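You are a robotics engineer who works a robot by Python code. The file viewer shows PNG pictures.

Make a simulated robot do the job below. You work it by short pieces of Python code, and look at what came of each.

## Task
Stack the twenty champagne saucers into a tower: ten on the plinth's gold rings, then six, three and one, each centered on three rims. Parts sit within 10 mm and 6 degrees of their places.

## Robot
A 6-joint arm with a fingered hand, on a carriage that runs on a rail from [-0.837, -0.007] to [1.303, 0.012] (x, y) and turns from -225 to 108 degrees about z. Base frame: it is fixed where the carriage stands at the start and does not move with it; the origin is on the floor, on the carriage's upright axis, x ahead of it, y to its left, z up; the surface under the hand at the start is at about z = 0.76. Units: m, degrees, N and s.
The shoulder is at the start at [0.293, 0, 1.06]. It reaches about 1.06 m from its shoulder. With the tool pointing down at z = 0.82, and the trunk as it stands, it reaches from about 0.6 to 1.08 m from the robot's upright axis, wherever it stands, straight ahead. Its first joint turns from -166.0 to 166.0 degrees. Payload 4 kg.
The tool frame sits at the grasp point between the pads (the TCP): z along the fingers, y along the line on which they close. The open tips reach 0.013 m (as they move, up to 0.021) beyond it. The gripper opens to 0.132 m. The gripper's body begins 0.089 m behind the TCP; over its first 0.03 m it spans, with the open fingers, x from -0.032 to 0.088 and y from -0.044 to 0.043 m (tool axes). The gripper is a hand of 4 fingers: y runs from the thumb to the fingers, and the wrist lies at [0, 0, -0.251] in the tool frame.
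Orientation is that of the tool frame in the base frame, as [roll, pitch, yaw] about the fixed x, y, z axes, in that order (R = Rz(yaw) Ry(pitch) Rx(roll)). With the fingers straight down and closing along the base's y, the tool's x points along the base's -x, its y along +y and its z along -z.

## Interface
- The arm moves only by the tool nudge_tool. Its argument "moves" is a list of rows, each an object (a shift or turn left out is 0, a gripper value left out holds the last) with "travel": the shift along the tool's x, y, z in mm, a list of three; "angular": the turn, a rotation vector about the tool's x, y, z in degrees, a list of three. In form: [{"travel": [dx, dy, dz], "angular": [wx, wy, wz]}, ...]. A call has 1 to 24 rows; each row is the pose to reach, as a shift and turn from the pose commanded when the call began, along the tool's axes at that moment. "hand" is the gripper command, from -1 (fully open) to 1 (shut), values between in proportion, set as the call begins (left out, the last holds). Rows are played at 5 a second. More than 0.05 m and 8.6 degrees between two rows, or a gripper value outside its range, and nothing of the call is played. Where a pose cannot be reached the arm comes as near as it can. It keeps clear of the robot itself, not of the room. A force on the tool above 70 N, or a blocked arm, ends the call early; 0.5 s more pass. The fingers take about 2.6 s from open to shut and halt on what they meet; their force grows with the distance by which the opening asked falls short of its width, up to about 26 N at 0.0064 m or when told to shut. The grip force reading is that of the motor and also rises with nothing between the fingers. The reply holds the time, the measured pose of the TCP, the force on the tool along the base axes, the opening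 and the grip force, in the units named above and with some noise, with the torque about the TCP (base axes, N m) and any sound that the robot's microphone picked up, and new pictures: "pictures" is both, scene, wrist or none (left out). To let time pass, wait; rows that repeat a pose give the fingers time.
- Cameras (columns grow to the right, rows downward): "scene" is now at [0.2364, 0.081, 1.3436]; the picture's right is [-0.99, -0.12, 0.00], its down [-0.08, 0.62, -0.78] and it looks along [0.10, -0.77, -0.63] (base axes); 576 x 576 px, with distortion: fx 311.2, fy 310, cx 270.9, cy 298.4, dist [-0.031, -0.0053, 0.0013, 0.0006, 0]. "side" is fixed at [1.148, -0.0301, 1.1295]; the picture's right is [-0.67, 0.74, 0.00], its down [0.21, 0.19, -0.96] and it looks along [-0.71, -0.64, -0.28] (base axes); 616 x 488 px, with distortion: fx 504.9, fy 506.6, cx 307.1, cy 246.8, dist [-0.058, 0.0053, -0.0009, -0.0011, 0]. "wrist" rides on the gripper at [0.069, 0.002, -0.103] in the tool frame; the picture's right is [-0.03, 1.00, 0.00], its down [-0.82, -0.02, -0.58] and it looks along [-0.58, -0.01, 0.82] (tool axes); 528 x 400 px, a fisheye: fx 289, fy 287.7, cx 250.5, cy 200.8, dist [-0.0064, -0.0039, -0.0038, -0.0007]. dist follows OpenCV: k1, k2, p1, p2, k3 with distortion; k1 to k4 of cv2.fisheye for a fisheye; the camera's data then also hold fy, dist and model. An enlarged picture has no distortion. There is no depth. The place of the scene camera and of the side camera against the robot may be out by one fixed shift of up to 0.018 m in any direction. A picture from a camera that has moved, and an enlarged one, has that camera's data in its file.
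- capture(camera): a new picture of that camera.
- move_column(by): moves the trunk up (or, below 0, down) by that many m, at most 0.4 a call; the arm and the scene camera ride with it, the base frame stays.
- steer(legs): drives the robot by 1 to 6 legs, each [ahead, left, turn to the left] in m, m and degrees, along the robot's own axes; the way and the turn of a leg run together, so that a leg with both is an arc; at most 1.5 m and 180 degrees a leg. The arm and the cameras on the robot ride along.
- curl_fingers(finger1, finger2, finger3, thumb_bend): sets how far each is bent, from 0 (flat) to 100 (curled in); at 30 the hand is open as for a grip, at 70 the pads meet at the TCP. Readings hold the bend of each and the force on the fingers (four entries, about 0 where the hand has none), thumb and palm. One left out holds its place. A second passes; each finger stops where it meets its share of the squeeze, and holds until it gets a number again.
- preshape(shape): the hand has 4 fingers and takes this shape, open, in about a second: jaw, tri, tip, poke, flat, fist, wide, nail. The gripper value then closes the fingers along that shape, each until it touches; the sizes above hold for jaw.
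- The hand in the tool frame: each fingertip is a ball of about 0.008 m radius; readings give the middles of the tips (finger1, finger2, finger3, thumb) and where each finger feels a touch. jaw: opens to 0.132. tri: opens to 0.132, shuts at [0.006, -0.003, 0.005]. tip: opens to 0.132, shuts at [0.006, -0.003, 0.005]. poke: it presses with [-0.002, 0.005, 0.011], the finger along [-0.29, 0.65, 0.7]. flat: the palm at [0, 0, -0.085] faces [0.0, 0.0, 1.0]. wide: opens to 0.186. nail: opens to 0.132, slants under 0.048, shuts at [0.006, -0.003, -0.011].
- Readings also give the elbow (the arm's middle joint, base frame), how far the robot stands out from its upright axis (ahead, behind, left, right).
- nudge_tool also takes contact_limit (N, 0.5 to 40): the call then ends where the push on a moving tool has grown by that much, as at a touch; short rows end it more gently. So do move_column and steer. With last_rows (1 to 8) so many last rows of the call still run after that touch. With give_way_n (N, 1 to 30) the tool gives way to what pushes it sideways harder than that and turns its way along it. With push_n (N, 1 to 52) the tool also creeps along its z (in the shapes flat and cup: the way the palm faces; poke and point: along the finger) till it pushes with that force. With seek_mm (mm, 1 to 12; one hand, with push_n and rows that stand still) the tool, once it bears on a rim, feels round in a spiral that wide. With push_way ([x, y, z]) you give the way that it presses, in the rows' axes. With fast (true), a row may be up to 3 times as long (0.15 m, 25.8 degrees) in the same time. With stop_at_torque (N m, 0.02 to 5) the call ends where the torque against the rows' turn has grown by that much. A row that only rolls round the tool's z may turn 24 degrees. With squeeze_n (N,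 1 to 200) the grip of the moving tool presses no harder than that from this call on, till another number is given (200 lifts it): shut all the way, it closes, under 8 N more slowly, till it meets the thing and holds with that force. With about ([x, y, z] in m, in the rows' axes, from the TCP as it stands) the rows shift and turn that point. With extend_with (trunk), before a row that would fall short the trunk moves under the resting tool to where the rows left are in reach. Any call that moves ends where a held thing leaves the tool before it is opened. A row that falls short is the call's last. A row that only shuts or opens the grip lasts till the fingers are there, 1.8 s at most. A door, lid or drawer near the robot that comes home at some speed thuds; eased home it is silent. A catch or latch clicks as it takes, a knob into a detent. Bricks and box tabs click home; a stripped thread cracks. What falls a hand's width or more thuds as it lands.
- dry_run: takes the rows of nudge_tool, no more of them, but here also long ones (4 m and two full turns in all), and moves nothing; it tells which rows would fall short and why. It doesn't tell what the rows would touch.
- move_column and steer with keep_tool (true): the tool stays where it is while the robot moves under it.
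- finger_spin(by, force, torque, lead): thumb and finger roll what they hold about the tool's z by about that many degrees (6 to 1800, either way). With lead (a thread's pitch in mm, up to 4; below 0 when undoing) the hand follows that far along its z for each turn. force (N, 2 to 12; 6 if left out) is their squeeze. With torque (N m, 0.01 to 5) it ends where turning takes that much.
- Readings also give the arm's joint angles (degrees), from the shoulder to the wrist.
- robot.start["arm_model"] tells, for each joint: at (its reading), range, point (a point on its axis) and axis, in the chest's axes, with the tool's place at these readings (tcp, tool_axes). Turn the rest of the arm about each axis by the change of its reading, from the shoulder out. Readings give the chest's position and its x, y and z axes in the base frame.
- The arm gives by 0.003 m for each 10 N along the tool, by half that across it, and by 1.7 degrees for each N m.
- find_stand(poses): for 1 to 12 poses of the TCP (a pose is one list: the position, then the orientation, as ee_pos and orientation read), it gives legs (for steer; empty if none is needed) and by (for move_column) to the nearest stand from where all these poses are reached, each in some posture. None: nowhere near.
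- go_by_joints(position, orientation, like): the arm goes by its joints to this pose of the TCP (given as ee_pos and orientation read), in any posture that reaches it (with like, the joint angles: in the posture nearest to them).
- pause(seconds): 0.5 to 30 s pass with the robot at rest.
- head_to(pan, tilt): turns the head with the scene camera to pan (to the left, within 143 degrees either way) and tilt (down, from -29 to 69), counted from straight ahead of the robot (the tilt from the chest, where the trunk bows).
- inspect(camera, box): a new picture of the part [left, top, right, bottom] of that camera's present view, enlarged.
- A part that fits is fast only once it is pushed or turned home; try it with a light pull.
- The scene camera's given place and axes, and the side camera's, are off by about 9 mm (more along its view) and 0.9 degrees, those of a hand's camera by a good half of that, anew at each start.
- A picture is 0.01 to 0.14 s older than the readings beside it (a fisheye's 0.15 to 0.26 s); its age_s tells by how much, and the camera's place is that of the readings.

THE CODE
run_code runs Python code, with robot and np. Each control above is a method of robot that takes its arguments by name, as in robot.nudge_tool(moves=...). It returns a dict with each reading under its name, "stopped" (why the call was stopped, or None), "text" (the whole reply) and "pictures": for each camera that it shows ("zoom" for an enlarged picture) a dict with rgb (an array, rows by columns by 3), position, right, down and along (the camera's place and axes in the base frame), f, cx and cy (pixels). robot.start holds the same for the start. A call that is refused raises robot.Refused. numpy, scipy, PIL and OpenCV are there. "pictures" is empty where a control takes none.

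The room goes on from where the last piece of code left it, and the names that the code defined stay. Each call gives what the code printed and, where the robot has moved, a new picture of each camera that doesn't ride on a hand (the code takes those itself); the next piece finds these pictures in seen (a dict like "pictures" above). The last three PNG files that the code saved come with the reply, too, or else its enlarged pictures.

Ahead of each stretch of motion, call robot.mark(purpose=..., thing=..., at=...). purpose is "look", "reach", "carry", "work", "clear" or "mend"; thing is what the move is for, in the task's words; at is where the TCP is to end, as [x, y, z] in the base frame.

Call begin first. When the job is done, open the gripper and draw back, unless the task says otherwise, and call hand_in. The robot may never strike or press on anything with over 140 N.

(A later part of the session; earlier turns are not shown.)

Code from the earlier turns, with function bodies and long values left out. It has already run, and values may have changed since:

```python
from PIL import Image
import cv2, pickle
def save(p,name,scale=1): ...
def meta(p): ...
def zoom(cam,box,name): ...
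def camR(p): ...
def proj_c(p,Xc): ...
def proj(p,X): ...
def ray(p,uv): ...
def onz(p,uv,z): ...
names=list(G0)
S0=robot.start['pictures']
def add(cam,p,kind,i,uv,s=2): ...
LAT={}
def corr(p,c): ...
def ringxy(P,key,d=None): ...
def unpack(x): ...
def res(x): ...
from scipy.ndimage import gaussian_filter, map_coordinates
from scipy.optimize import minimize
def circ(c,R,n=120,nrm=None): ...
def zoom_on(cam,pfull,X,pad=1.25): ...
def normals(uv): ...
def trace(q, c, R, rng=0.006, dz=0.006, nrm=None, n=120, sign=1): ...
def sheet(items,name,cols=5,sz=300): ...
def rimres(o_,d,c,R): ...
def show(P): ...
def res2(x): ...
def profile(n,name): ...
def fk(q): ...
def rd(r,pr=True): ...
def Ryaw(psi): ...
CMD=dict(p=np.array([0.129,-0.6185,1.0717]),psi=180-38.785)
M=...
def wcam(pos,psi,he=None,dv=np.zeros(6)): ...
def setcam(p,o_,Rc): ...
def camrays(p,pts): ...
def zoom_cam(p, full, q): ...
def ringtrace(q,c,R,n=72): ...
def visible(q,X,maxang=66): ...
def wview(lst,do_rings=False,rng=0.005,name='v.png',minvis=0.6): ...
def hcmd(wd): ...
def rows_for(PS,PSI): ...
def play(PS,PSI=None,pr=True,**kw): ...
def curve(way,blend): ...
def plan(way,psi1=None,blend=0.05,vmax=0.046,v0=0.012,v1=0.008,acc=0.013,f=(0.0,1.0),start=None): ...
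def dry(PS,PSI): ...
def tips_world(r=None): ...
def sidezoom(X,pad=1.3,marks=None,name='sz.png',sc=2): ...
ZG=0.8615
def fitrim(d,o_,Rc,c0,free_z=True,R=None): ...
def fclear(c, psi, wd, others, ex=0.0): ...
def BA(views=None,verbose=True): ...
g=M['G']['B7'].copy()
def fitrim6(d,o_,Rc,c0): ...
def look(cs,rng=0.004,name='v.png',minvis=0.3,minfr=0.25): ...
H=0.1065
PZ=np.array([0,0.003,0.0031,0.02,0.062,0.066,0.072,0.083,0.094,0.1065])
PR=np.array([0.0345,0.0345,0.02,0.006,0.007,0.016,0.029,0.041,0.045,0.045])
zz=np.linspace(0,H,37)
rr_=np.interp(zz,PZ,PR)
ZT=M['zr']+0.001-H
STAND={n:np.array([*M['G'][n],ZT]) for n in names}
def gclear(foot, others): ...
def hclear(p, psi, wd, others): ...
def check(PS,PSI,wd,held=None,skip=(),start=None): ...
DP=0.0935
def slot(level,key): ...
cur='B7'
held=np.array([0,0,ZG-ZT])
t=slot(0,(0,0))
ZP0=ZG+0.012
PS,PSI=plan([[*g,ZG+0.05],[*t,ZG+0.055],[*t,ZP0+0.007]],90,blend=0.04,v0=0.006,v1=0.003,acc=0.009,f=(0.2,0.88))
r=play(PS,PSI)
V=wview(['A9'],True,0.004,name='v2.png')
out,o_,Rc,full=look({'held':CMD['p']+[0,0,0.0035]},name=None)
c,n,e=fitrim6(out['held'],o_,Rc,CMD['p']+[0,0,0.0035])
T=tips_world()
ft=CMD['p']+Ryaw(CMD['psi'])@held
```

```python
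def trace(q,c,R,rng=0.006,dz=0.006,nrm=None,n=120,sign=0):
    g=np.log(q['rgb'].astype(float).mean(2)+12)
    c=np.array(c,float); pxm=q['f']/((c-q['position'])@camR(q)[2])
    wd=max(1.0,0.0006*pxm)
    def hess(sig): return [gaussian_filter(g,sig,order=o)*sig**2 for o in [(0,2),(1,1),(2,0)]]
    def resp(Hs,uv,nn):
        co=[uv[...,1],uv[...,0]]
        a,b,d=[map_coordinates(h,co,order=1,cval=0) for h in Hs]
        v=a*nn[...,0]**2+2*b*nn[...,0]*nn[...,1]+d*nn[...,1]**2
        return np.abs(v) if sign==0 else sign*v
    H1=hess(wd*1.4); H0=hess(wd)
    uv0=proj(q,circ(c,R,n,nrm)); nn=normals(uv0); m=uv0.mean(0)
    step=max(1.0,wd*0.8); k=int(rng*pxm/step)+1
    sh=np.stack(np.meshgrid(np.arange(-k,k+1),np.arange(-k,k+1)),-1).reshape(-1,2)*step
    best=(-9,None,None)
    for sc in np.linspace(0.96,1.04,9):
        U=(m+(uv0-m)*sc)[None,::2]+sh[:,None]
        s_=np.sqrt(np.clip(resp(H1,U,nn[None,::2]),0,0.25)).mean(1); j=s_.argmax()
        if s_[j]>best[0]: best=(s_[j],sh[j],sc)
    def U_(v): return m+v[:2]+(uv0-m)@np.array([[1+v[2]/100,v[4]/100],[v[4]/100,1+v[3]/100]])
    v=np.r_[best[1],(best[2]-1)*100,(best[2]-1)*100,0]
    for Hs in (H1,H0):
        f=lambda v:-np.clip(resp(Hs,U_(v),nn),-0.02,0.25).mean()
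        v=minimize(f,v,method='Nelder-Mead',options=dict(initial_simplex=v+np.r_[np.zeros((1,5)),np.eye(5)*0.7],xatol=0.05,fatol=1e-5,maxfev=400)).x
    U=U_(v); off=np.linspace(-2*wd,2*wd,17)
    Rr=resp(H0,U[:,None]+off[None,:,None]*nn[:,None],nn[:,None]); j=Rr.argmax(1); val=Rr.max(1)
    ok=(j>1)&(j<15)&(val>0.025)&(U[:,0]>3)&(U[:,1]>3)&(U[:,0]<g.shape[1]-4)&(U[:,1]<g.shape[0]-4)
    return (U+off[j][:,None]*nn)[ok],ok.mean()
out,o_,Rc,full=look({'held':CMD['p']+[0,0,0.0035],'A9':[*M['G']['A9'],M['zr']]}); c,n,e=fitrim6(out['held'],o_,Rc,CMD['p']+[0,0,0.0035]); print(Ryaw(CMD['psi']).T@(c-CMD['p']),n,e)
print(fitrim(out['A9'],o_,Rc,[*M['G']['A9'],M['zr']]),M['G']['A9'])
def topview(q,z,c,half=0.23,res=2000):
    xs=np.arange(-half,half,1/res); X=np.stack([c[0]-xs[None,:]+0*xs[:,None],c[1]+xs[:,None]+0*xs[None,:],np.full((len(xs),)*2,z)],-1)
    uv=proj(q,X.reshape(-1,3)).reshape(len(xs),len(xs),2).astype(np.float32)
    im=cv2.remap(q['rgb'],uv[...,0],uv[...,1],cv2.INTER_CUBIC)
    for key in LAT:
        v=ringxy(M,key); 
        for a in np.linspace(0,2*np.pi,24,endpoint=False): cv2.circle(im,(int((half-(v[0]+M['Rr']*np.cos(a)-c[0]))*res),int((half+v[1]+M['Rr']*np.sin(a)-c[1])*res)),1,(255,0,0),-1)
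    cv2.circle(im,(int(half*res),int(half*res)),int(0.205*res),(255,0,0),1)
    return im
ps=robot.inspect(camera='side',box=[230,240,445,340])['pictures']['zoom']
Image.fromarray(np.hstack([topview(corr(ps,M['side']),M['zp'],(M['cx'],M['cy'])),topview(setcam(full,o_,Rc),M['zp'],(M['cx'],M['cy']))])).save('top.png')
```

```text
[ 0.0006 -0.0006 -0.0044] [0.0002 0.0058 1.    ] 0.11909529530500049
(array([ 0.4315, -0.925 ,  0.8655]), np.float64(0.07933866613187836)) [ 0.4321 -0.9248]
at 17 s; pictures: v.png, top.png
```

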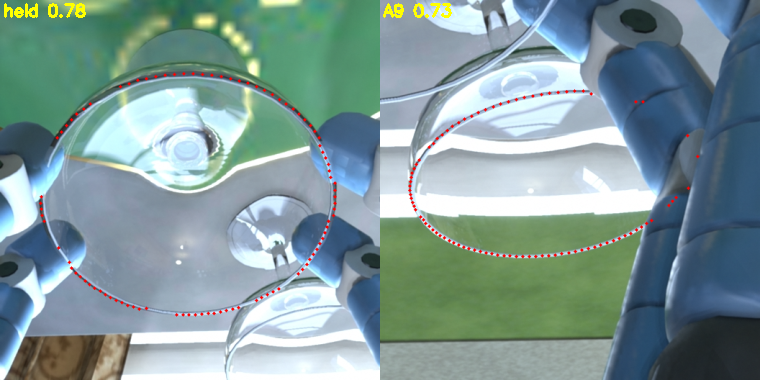

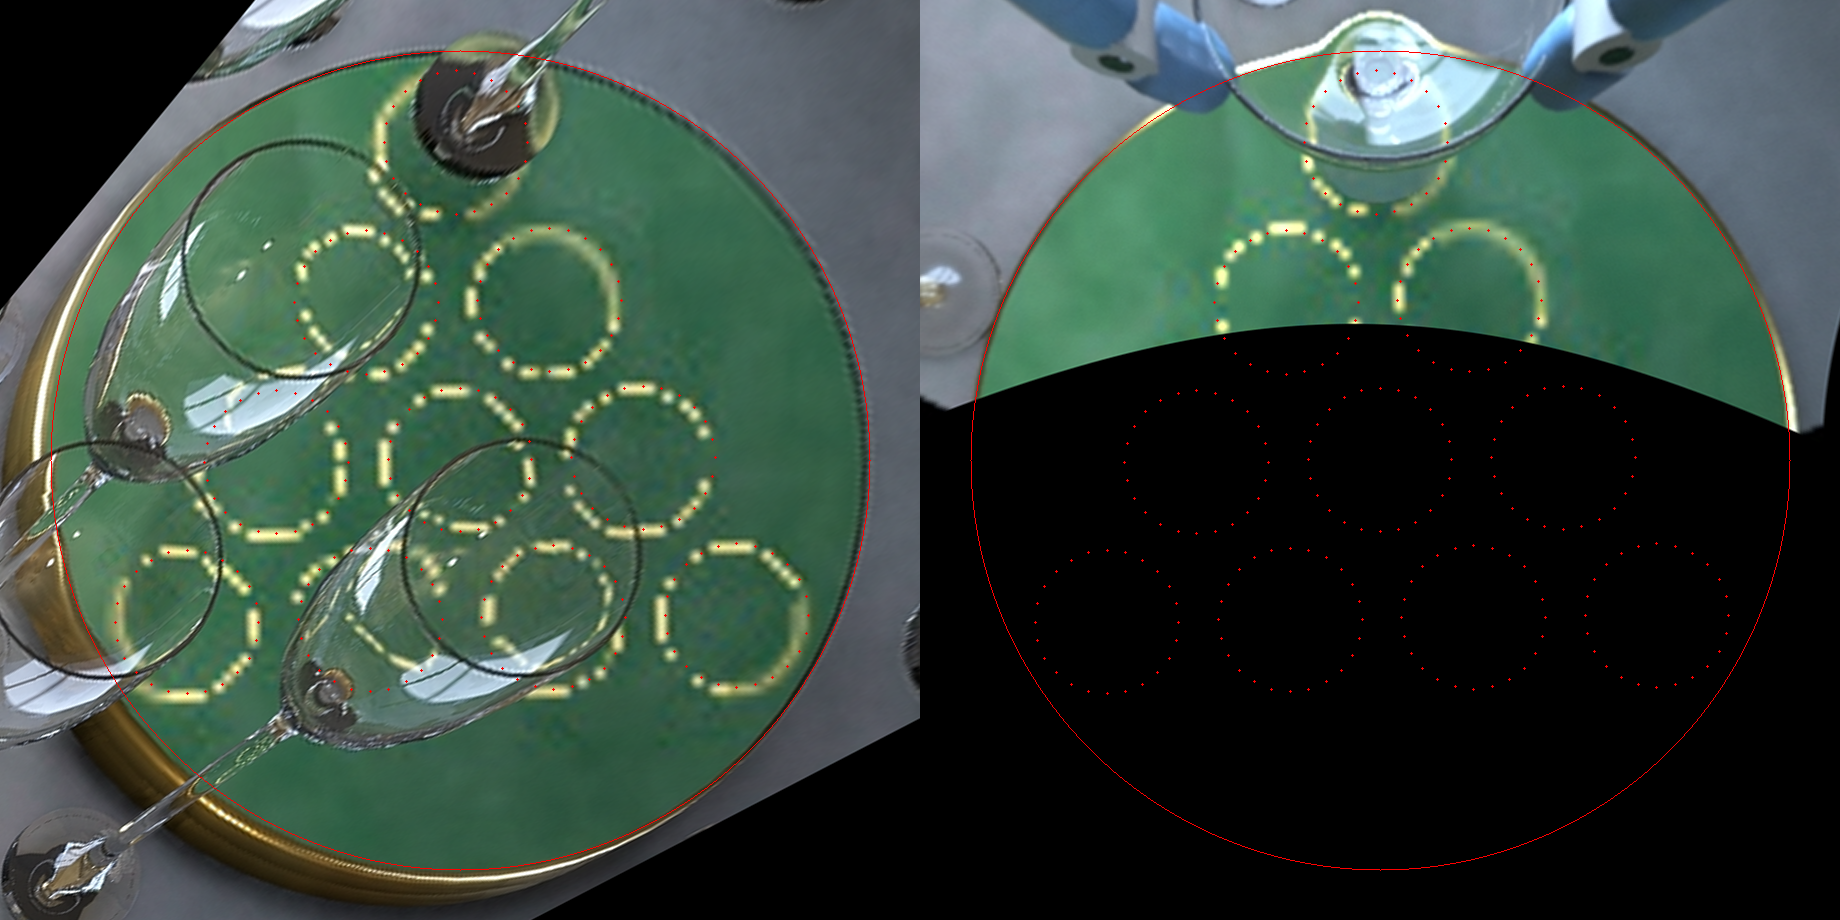

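```python
hx=Ryaw(CMD['psi'])@np.array([0.0006,-0.0006,0]); tp=t-hx[:2]
r=play([[*tp,z] for z in (0.8775,0.8752,0.874,0.8733,0.8733)]); print(r['text'][:260])
```

```text
t 17.8 stop None pos [0.3704, -0.8196, 0.8737] ori [180.0, 0.3, 89.9] F [0.5, 0.7, 0.6] w 0.0747 gf 6.9 ff [6.4, 6.5, 6.3, 0.0, 5.3, 0.0] q [51.4, 43.9, 0.0, 86.4, 0.1, 49.6, -90.1] chest [0.3717, -0.1828, 1.0601]
time_s: 17.8
ee_pos: [0.3704, -0.8196, 0.8737]
orientation: [180.0, 0.3, 89.9]
wrist_force: [0.5, 0.7, 0.6]
moment: [0.01, 0.0, 0.03]
grip_width: 0.0747
grip_force: 6.9
shape: jaw
bend: [48.0, 48.0, 47.0, 47.0]
finger forces: [6.4, 6.5, 6.3, 0.0, 5.3, 0.0]
fin
at 18 s; pictures: scene, side
```

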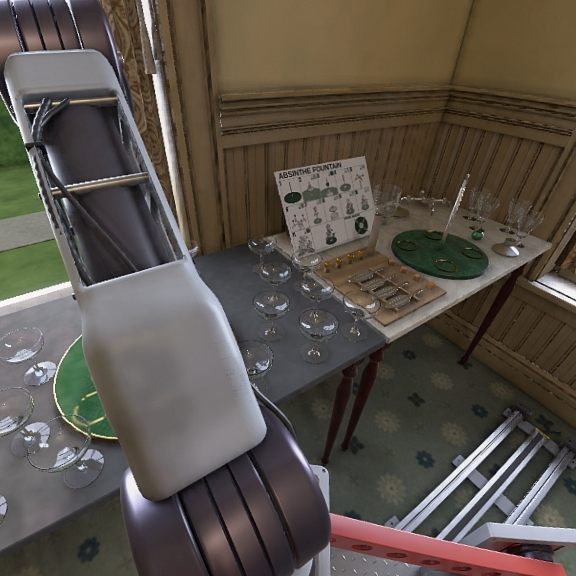

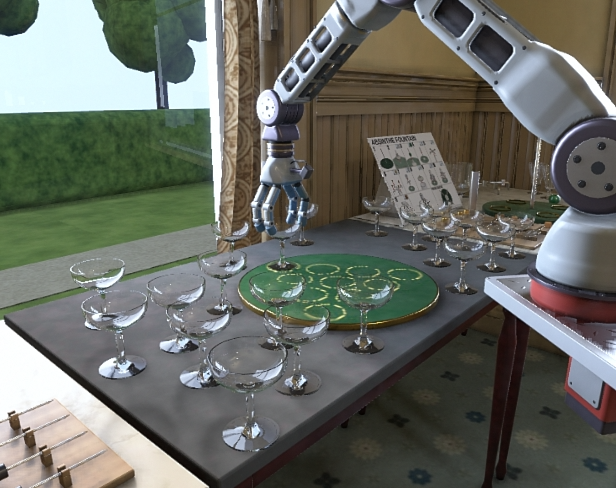

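```python
WO=0.102
SH=np.array([0.3717,-0.1828,1.0601])
def j7(p,psi):
    az=np.degrees(np.arctan2(p[1]-SH[1],p[0]-SH[0])); return 90-(psi-az)
def reach(p): return np.linalg.norm(np.array(p)+[0,0,0.251]-SH)
def route(end,psi1,wd,held=None,skip=(),zmin=0.03,vend=0.02,want=0.02,tail=True,v0=0.008,pr=True):
    p0=CMD['p']; end=np.array(end,float); others=[v for n,v in STAND.items() if n not in skip]
    def cl(p,a): return min(hclear(p,a,wd,others),gclear(p+Ryaw(a)@held,others) if held is not None else 1)
    c0,c1=cl(p0,CMD['psi']),cl(end,psi1); best=None
    def inw(p):
        p=np.array(p,float)
        while reach(p)>0.797: p[:2]+=(SH[:2]-p[:2])/np.linalg.norm(SH[:2]-p[:2])*0.002
        return p
    cands=[(za,zb) for za in p0[2]+np.arange(zmin,0.5,0.02) for zb in end[2]+np.arange(zmin,0.5,0.02)]
    cands.sort(key=lambda c:c[0]+c[1]+np.hypot(np.linalg.norm(end[:2]-p0[:2]),c[0]-c[1])+0.15*abs(c[0]-c[1]))
    for za,zb in cands[:260]:
        for bl,f in ((0.07,(0.12,0.88)),(0.04,(0.2,0.8))):
            way=[inw([*p0[:2],za]),inw([*end[:2],zb]),end+[0,0,0.001 if tail else 0]]
            PS,PSI=plan(way,psi1,blend=[min(bl,za-p0[2]-0.012),min(bl,zb-end[2]-vend)],v0=v0,v1=0.004,acc=0.011,f=f)
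            if tail: PS=np.vstack([PS,end]); PSI=np.r_[PSI,psi1]
            if len(PS)>24: continue
            Pp=np.vstack([p0,PS]); A=np.r_[CMD['psi'],PSI]; ok=True
            if max(reach(p) for p in PS)>0.8005 or min(reach(p) for p in PS)<0.314: continue
            for i in range(len(PS)):
                for t_ in (0.5,1.0):
                    p=Pp[i]*(1-t_)+Pp[i+1]*t_; a=A[i]*(1-t_)+A[i+1]*t_
                    l0,l1=np.linalg.norm(p[:2]-p0[:2]),np.linalg.norm(p[:2]-end[:2])
                    req=min(want,c0*0.85+0.4*l0,c1*0.85+0.4*l1)
                    if cl(p,a)<req-1e-4: ok=False;break
                if not ok: break
            if ok:
                if pr: print('route',len(PS),'rows; apex',round(za,3),round(zb,3),'c0,c1',round(c0*1000,1),round(c1*1000,1),'J7',round(min(j7(p,a) for p,a in zip(PS,PSI))),round(max(j7(p,a) for p,a in zip(PS,PSI))))
                assert max(abs(j7(p,a)) for p,a in zip(PS,PSI))<169
                return PS,PSI
    raise RuntimeError('no route')
def pickyaw(n,psi_place,ex=0):
    g=STAND[n]; others=[v for m,v in STAND.items() if m!=n]; best=None
    for a in range(-120,181,2):
        p=np.array([*g[:2],ZG])
        if abs(j7(p,a))>163: continue
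        c=hclear(p,a,WO,others)
        if c<0.006: continue
        cost=abs(a-CMD['psi'])+1.1*abs(a-psi_place)+0.4*max(abs(a-CMD['psi']),abs(a-psi_place))+5000*max(0,0.016-c)
        if best is None or cost<best[0]: best=(cost,a,c)
    print('pick yaw',best); return best[1]
def tops(keys): return {k:STAND[k]+[0,0,H-0.001] for k in keys}
def release(key,zfoot,near=(),wd=None):
    robot.mark(purpose='clear',thing='champagne saucer',at=[float(v) for v in CMD['p']+[0,0,0.03]])
    r=play([CMD['p']],hand=hcmd(wd or WO))
    STAND[key]=np.array([*(CMD['p']+Ryaw(CMD['psi'])@HOFF)[:2],zfoot])
    out,o_,Rc,full=look(tops([key,*near]),0.003)
    for k in out:
        c,e=fitrim(out[k],o_,Rc,STAND[k]+[0,0,H-0.001]); print(k,'seen',c,'was',STAND[k][:2],'err',round(e,2),'n',len(out[k]))
        if k==key and e<0.25: STAND[k][:2]=c[:2]
    print('off slot',(STAND[key][:2]-slot(key[0],key[1:]))*1000)
    return r
HOFF=np.array([0.0006,-0.0006,0]); ZPL=ZT+0.012
r=release((0,0,0),ZPL); print(r['fingertips'])
cur='B8'; a=pickyaw(cur,90); PS,PSI=route([*STAND[cur][:2],ZG],a,WO,zmin=0.04); print(np.c_[PS,PSI]); print(dry(PS,PSI))
```

```text
t 19.4 stop None pos [0.3702, -0.8196, 0.8737] ori [-179.9, 0.3, 89.9] F [0.3, -0.3, 0.4] w 0.1027 gf 0.1 ff [0.0, 0.0, 0.1, 0.0, 0.0, 0.1] q [51.4, 43.9, 0.0, 86.4, 0.1, 49.6, -90.1] chest [0.3717, -0.1828, 1.0601]
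(0, 0, 0) seen [ 0.3719 -0.8182  0.8781] was [ 0.3709 -0.8184] err 0.08 n 104
off slot [0.9788 0.2321]
[[0.0177, 0.0588, 0.0052], [-0.018, 0.0591, 0.0056], [-0.0178, -0.0585, 0.0058], [0.0187, -0.059, 0.0056]]
pick yaw (0.0, 90, np.float64(0.11737963952262))
route 12 rows; apex 0.933 0.902 c0,c1 6.7 7.2 J7 -105 -90
[[ 0.3715 -0.819   0.8813 90.    ]
 [ 0.3703 -0.8198  0.9001 90.    ]
 [ 0.3563 -0.8284  0.9237 90.    ]
 [ 0.3222 -0.8494  0.9257 90.    ]
 [ 0.2835 -0.8731  0.9197 90.    ]
 [ 0.2449 -0.8969  0.9138 90.    ]
 [ 0.2062 -0.9206  0.9078 90.    ]
 [ 0.1753 -0.9397  0.9021 90.    ]
 [ 0.1648 -0.9469  0.8814 90.    ]
 [ 0.1646 -0.9476  0.8665 90.    ]
 [ 0.1646 -0.9478  0.8625 90.    ]
 [ 0.1646 -0.9478  0.8615 90.    ]]
every row is in reach
fingertips at the last pose, as now bent (base frame): [[0.224, -0.929, 0.856], [0.224, -0.965, 0.855], [0.106, -0.965, 0.855], [0.106, -0.928, 0.855]]
at 19 s; pictures: scene, side, v.png
```

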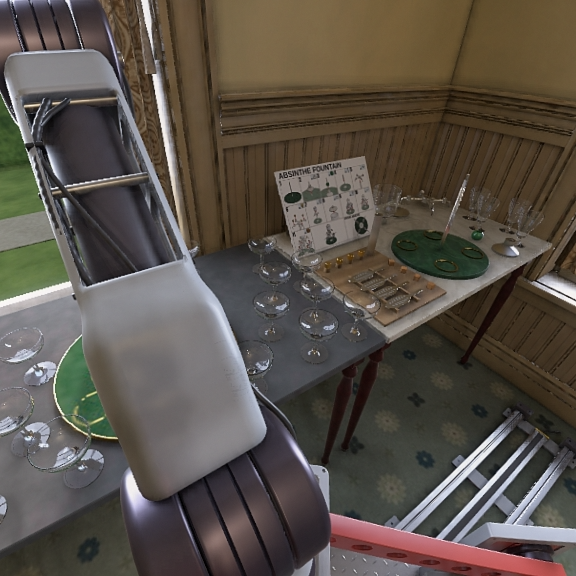

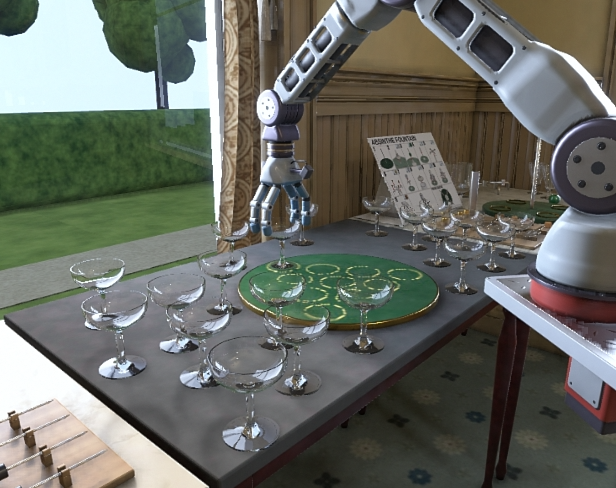

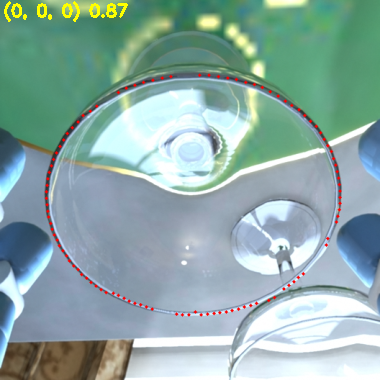

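```python
def approach(n,psi_place,a=None,ex=0.0):
    global cur
    cur=n; a=pickyaw(n,psi_place) if a is None else a
    end=np.array([*STAND[n][:2],ZG])-Ryaw(a)@np.array([ex,0,0])
    PS,PSI=route(end,a,WO,zmin=0.06,vend=0.035,want=0.025)
    robot.mark(purpose='reach',thing='champagne saucer',at=[float(v) for v in end])
    r=play(PS,PSI,hand=hcmd(WO))
    assert not r['stopped'] and max(r['finger forces'])<0.6 and np.abs(r['wrist_force']).max()<2.5,'contact'
    out,o_,Rc,full=look(tops([n]),0.006); c,e=fitrim(out[n],o_,Rc,STAND[n]+[0,0,H-0.001])
    print(n,'seen',c,'shift',(c[:2]-STAND[n][:2])*1000,'err',round(e,2),'n',len(out[n]))
    assert e<0.25 and np.linalg.norm(c[:2]-STAND[n][:2])<0.006 and abs(c[2]-0.8645)<0.004
    STAND[n][:2]=c[:2]; return full
def grip(ex=0.0,sq=7):
    p=np.array([*STAND[cur][:2],ZG])-Ryaw(CMD['psi'])@np.array([ex,0,0])
    if np.linalg.norm(p-CMD['p'])<0.0006: p=CMD['p'].copy()
    r=play([p,p,p],hand=1,squeeze_n=sq)
    k=0
    while r['grip_force']<0.8*sq and k<2: r=rd(robot.pause(seconds=0.5)); k+=1
    print(r['fingertips']); return r
full=approach('B8',90); save(full,'w.png',2)
```

```text
pick yaw (0.0, 90, np.float64(0.11737963952262))
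route 13 rows; apex 0.933 0.922 c0,c1 6.7 7.2 J7 -105 -90
t 22.4 stop None pos [0.1637, -0.9476, 0.8619] ori [180.0, 0.2, 89.9] F [-0.2, 0.2, 0.0] w 0.103 gf 0.1 ff [0.0, 0.0, 0.0, 0.0, 0.0, 0.1] q [66.5, 72.1, 0.0, 30.0, 0.1, 77.8, -105.2] chest [0.3717, -0.1828, 1.0601]
B8 seen [ 0.164  -0.9471  0.8659] shift [-0.5965  0.6888] err 0.15 n 101
at 22 s; pictures: scene, side, v.png, w.png
```

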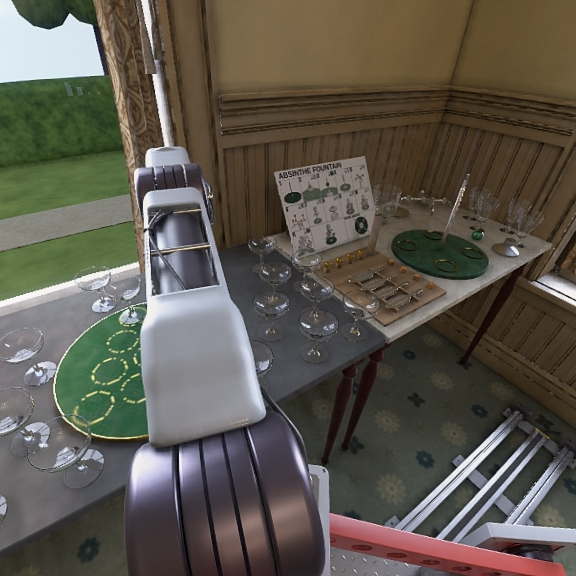

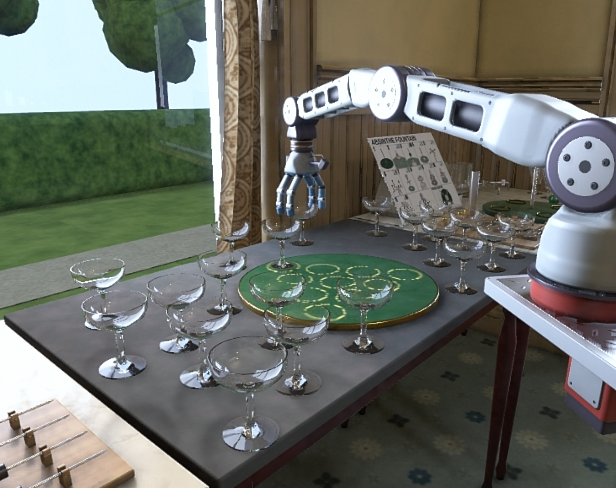

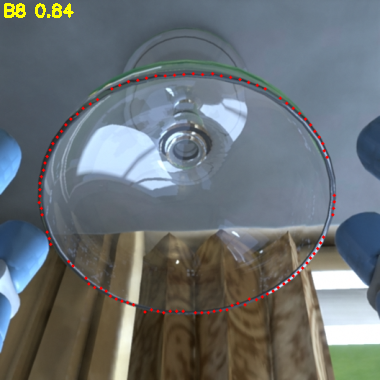

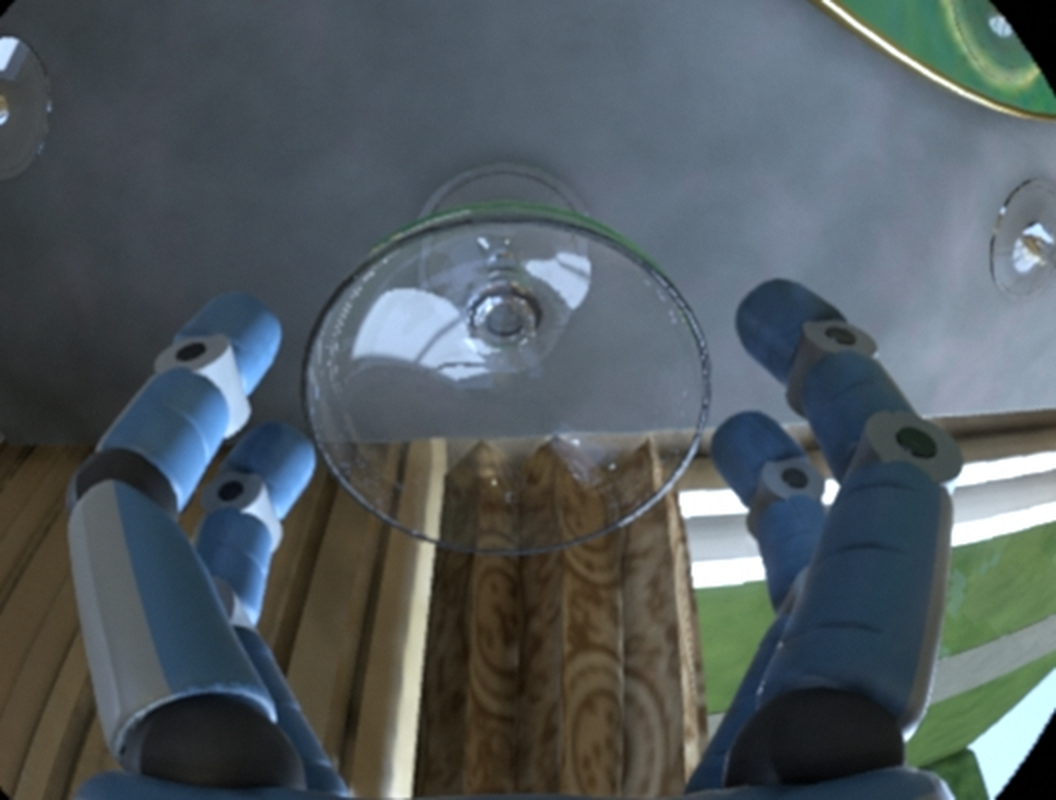

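```python
ZPL=ZT+0.0125
def zfoot(level): return ZPL+level*HL
HL=0.106
def neigh(key):
    t=slot(key[0],key[1:]); return [k for k in STAND if isinstance(k,tuple) and k[0]==key[0] and k!=key and np.linalg.norm(STAND[k][:2]-t)<0.11]
def below(key):
    t=slot(key[0],key[1:]); return [k for k in STAND if isinstance(k,tuple) and k[0]==key[0]-1 and np.linalg.norm(STAND[k][:2]-t)<0.07]
def carry(key,psi,ex=0.0,out_=0.006,t=None,up=0.005):
    global held,HOFF,SEEN
    STAND.pop(cur,None); HOFF=np.array([0.0004+ex,-0.0005,0]); held=HOFF+[0,0,ZG-ZT]
    t=slot(key[0],key[1:]) if t is None else t; nb=neigh(key); u=np.zeros(2)
    if nb: u=t-np.mean([STAND[k][:2] for k in nb],0); u/=np.linalg.norm(u)
    zt_=zfoot(key[0])+ZG-ZT
    end=np.array([*(t+out_*u),zt_+up])-Ryaw(psi)@HOFF
    PS,PSI=route(end,psi,0.076,held,zmin=0.04,vend=0.025,v0=0.006)
    robot.mark(purpose='carry',thing='champagne saucer',at=[float(v) for v in np.array([*t,zt_])-Ryaw(psi)@HOFF])
    r=play(PS,PSI); assert not r['stopped'] and r['grip_force']>4 and np.abs(r['wrist_force']).max()<2.6,'contact'
    return measure(key)
def measure(key):
    global HOFF,SEEN,TILT
    nb=neigh(key); c0=CMD['p']+Ryaw(CMD['psi'])@HOFF+[0,0,0.0042]
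    out,o_,Rc,full=look({'held':c0,**tops(nb)},0.003,minvis=0.25,minfr=0.2)
    c,n,e=fitrim6(out['held'],o_,Rc,c0); c2,e2=fitrim(out['held'],o_,Rc,c0); h=Ryaw(CMD['psi']).T@(c-CMD['p']); TILT=n
    print('held in tool',h*1000,'normal',n,'err',round(e,2),'n',len(out['held']),'| level fit',Ryaw(CMD['psi']).T@(c2-CMD['p'])*1000,round(e2,2))
    HOFF=np.r_[h[:2],0]; SEEN={}
    for k in nb:
        if k in out:
            ck,e=fitrim(out[k],o_,Rc,STAND[k]+[0,0,H-0.001]); SEEN[k]=ck
            print(k,'seen',ck,'shift',(ck[:2]-STAND[k][:2])*1000,'err',round(e,2),'n',len(out[k]),'gap now',round((np.linalg.norm(ck[:2]-c[:2])-0.09)*1000,1),'gap at slot',round((np.linalg.norm(ck[:2]-slot(key[0],key[1:]))-0.09)*1000,1))
    return full
grip(); full=carry((0,1,0),90); save(full,'w.png',2)
```

```text
t 24.7 stop None pos [0.1636, -0.9468, 0.8607] ori [180.0, 0.3, 89.9] F [-0.3, 0.2, -0.3] w 0.0741 gf 7.1 ff [5.8, 6.0, 6.2, 0.0, 5.5, 0.1] q [66.5, 71.9, 0.0, 30.3, 0.1, 77.6, -105.3] chest [0.3717, -0.1828, 1.0601]
[[0.0182, 0.0444, 0.0046], [-0.0191, 0.0447, 0.0067], [-0.0186, -0.046, 0.0053], [0.0192, -0.0448, 0.0056]]
route 13 rows; apex 0.922 0.919 c0,c1 128.3 9.8 J7 -105 -95
t 27.6 stop None pos [0.3199, -0.7331, 0.8785] ori [180.0, 0.3, 89.9] F [-0.1, 0.9, -1.7] w 0.074 gf 7.4 ff [5.6, 6.0, 6.3, 0.0, 5.4, 0.0] q [56.6, 34.5, 0.0, 104.1, 0.1, 41.2, -95.4] chest [0.3717, -0.1828, 1.0601]
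held in tool [-1.4342 -0.2754 -3.7063] normal [ 0.017  -0.0019  0.9999] err 0.18 n 89 | level fit [-1.3984 -0.5625 -3.7169] 0.24
(0, 0, 0) seen [ 0.3711 -0.8185  0.8756] shift [-0.7564 -0.3221] err 0.12 n 71 gap now 8.0 gap at slot 3.7
at 28 s; pictures: scene, side, v.png, w.png
```

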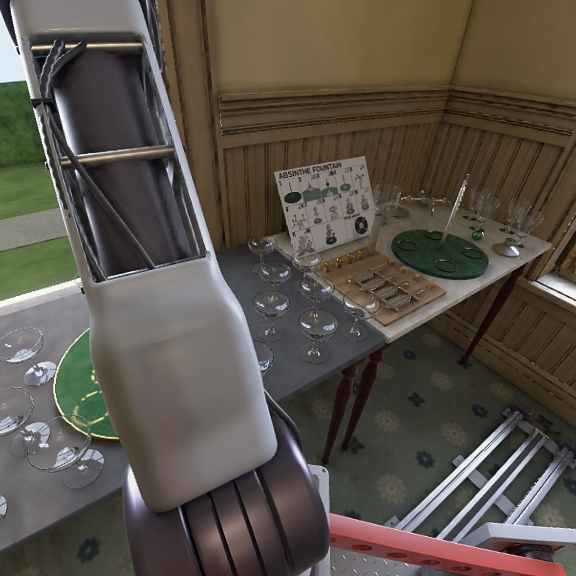

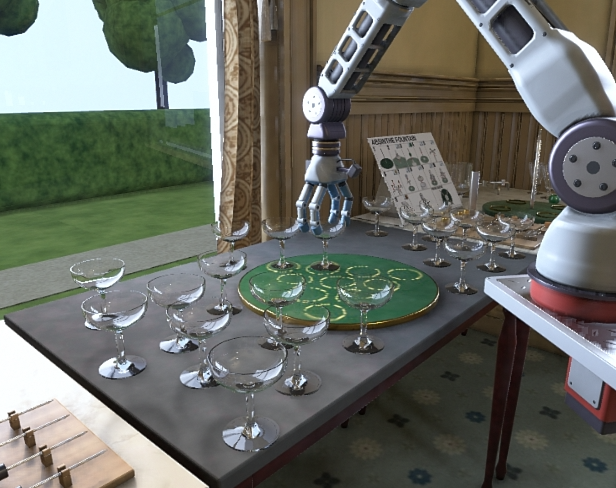

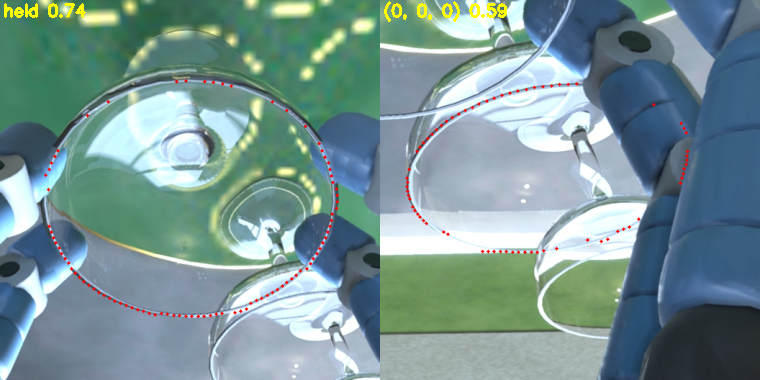

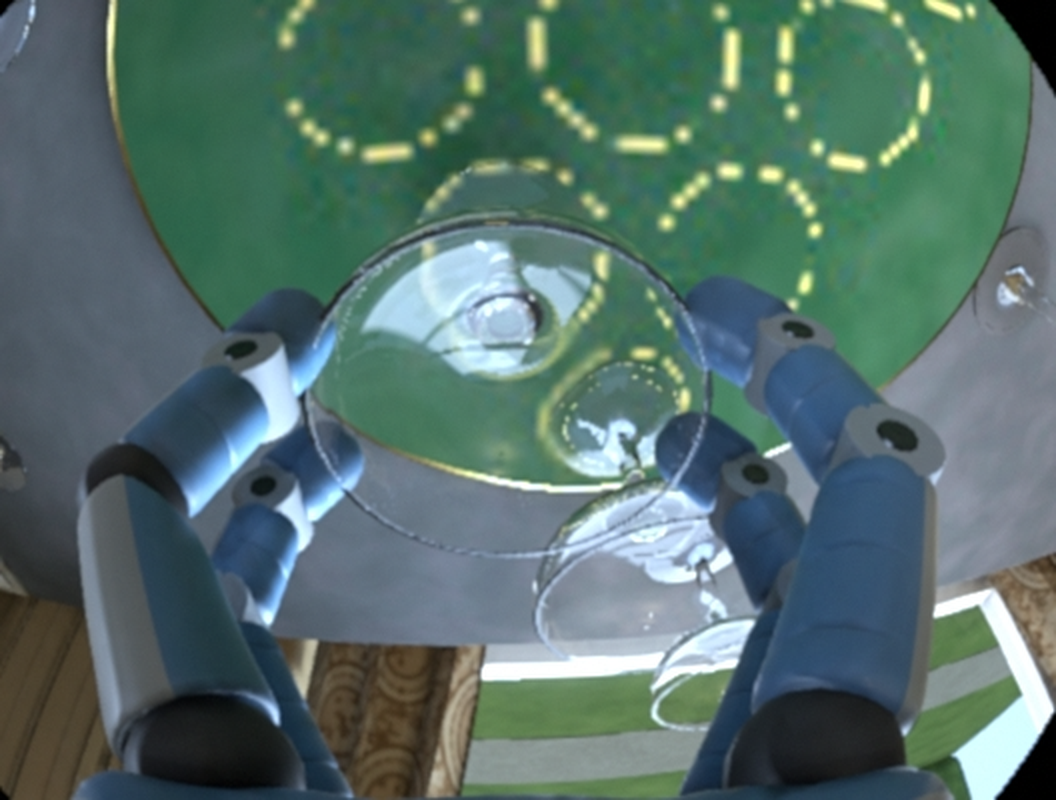

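```python
def setdown(key,t=None,dz=-0.0007):
    t=slot(key[0],key[1:]) if t is None else t
    p0=CMD['p'].copy(); end=np.array([*t,zfoot(key[0])+ZG-ZT+dz])-Ryaw(CMD['psi'])@HOFF
    PS=[np.r_[p0[:2]+(end[:2]-p0[:2])*a,p0[2]+(end[2]-p0[2])*b] for a,b in ((0.5,0.15),(0.9,0.4),(1,0.7),(1,0.92),(1,1))]
    r=play(PS); k=0
    while r['wrist_force'][2]<-0.55 and k<3:
        p=CMD['p']-[0,0,0.0007]; r=play([p,p]); k+=1
    assert not r['stopped'] and -0.55<=r['wrist_force'][2]<7,'not seated'
    return r
key=(0,1,0); setdown(key); release(key,zfoot(0),neigh(key))
full=approach('A9',30); save(full,'w.png',2)
```

```text
t 28.7 stop None pos [0.3235, -0.7354, 0.8727] ori [-179.9, 0.3, 89.9] F [-0.4, 0.7, -0.4] w 0.074 gf 6.9 ff [5.7, 6.0, 6.2, 0.0, 5.4, 0.0] q [56.3, 35.4, 0.0, 103.7, 0.1, 40.8, -95.1] chest [0.3717, -0.1828, 1.0601]
t 30.3 stop None pos [0.3236, -0.7355, 0.8732] ori [-179.9, 0.3, 89.9] F [0.2, 0.3, -0.1] w 0.0994 gf 0.0 ff [0.1, 0.0, 0.0, 0.0, 0.1, 0.0] q [56.3, 35.3, 0.0, 103.7, 0.1, 40.8, -95.1] chest [0.3717, -0.1828, 1.0601]
(0, 1, 0) seen [ 0.3227 -0.7362  0.8778] was [ 0.3231 -0.7381] err 0.13 n 112
(0, 0, 0) seen [ 0.3712 -0.8207  0.8756] was [ 0.3719 -0.8182] err 0.22 n 86
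off slot [-0.435   1.8066]
pick yaw (83.0, 76, np.float64(0.01691147326114241))
route 12 rows; apex 0.933 0.922 c0,c1 6.4 7.2 J7 -95 -71
t 33.0 stop None pos [0.4314, -0.9241, 0.8609] ori [179.9, 0.0, 76.0] F [-0.6, 0.0, 0.1] w 0.0995 gf 0.0 ff [0.1, 0.0, 0.1, 0.0, 0.1, 0.0] q [46.7, 59.9, 0.0, 55.6, 0.1, 64.5, -71.5] chest [0.3717, -0.1828, 1.0601]
A9 seen [ 0.4318 -0.9255  0.8651] shift [-0.2653 -0.6911] err 0.18 n 108
at 33 s; pictures: scene, side, v.png, w.png
```

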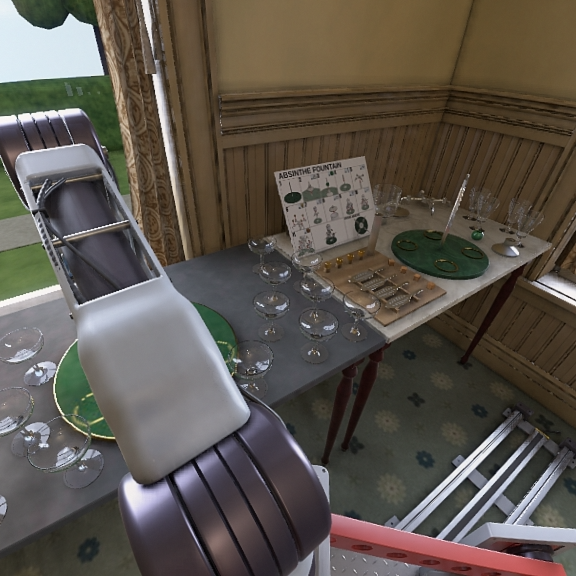

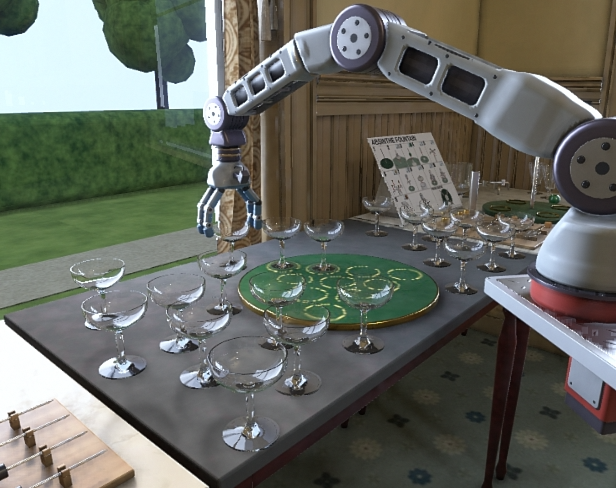

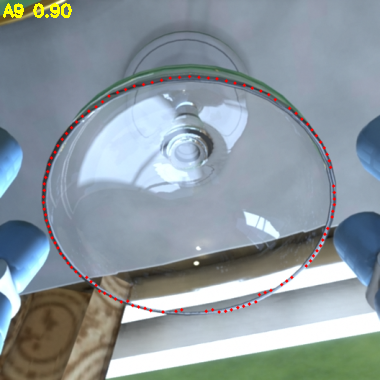

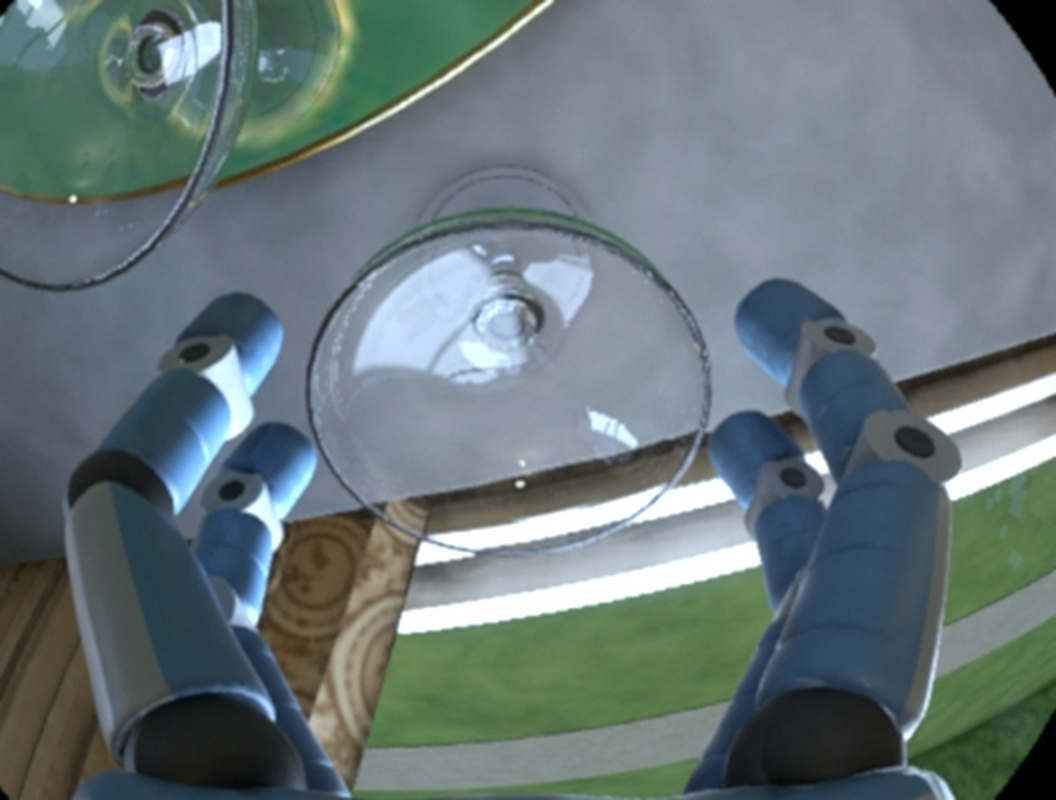

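```python
def unwrap(q,c,R=None,half=0.005,n=360,m=81):
    R=M['R'] if R is None else R
    X=circ(c,R,n); d=X-q['position']; d/=np.linalg.norm(d,axis=1)[:,None]
    u=(X-c)/R; tg=np.c_[-u[:,1],u[:,0],np.zeros(n)]; nn=np.cross(d,tg); nn/=np.linalg.norm(nn,axis=1)[:,None]; nn*=np.sign((nn*u).sum(1))[:,None]
    off=np.linspace(-half,half,m); U=proj(q,(X[None]+off[:,None,None]*nn[None]).reshape(-1,3)).reshape(m,n,2)
    return U,off
full=robot.capture(camera='wrist')['pictures']['wrist']; o_,Rc=wcam(CMD['p'],CMD['psi']); q=setcam(full,o_,Rc)
c=np.array([0.4318,-0.9255,0.8651]); p=zoom_on('wrist',q,circ(c,0.046),1.12); qq=zoom_cam(p,full,q); PA9=qq
U,off=unwrap(qq,c,n=720,m=161); im=cv2.remap(p['rgb'],U[...,0].astype(np.float32),U[...,1].astype(np.float32),cv2.INTER_CUBIC)
im[80,::8]=(255,0,0)
qs=corr(S0['side'],M['side']); ims=[im]
for k in [(0,0,0),(0,1,0)]:
    ck=STAND[k]+[0,0,H-0.001]; ps=zoom_on('side',qs,circ(ck,0.046),1.15); q2=corr(ps,M['side'])
    pts,fr=trace(q2,ck,M['R'],0.003); d=ray(q2,pts)
    print(k,fitrim(d,q2['position'],np.eye(3),ck,False),fitrim(d,q2['position'],np.eye(3),ck),ck,fr)
    U,off=unwrap(q2,ck,n=720,m=161); im=cv2.remap(ps['rgb'],U[...,0].astype(np.float32),U[...,1].astype(np.float32),cv2.INTER_CUBIC); im[80,::8]=(255,0,0); ims.append(im)
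Image.fromarray(np.vstack(ims)).resize((1440,966),Image.BICUBIC).save('un.png'); save(p,'z.png',2)
```

```text
(0, 0, 0) (array([ 0.3724, -0.8174,  0.8776]), np.float64(0.11308778880258417)) (array([ 0.3707, -0.819 ,  0.877 ]), np.float64(0.09682571687607448)) [ 0.3719 -0.8182  0.8776] 0.925
(0, 1, 0) (array([ 0.3255, -0.7334,  0.8781]), np.float64(0.17294955715155955)) (array([ 0.3166, -0.7411,  0.8752]), np.float64(0.17103000911088076)) [ 0.3227 -0.7362  0.8781] 0.875
at 33 s; pictures: un.png, z.png
```

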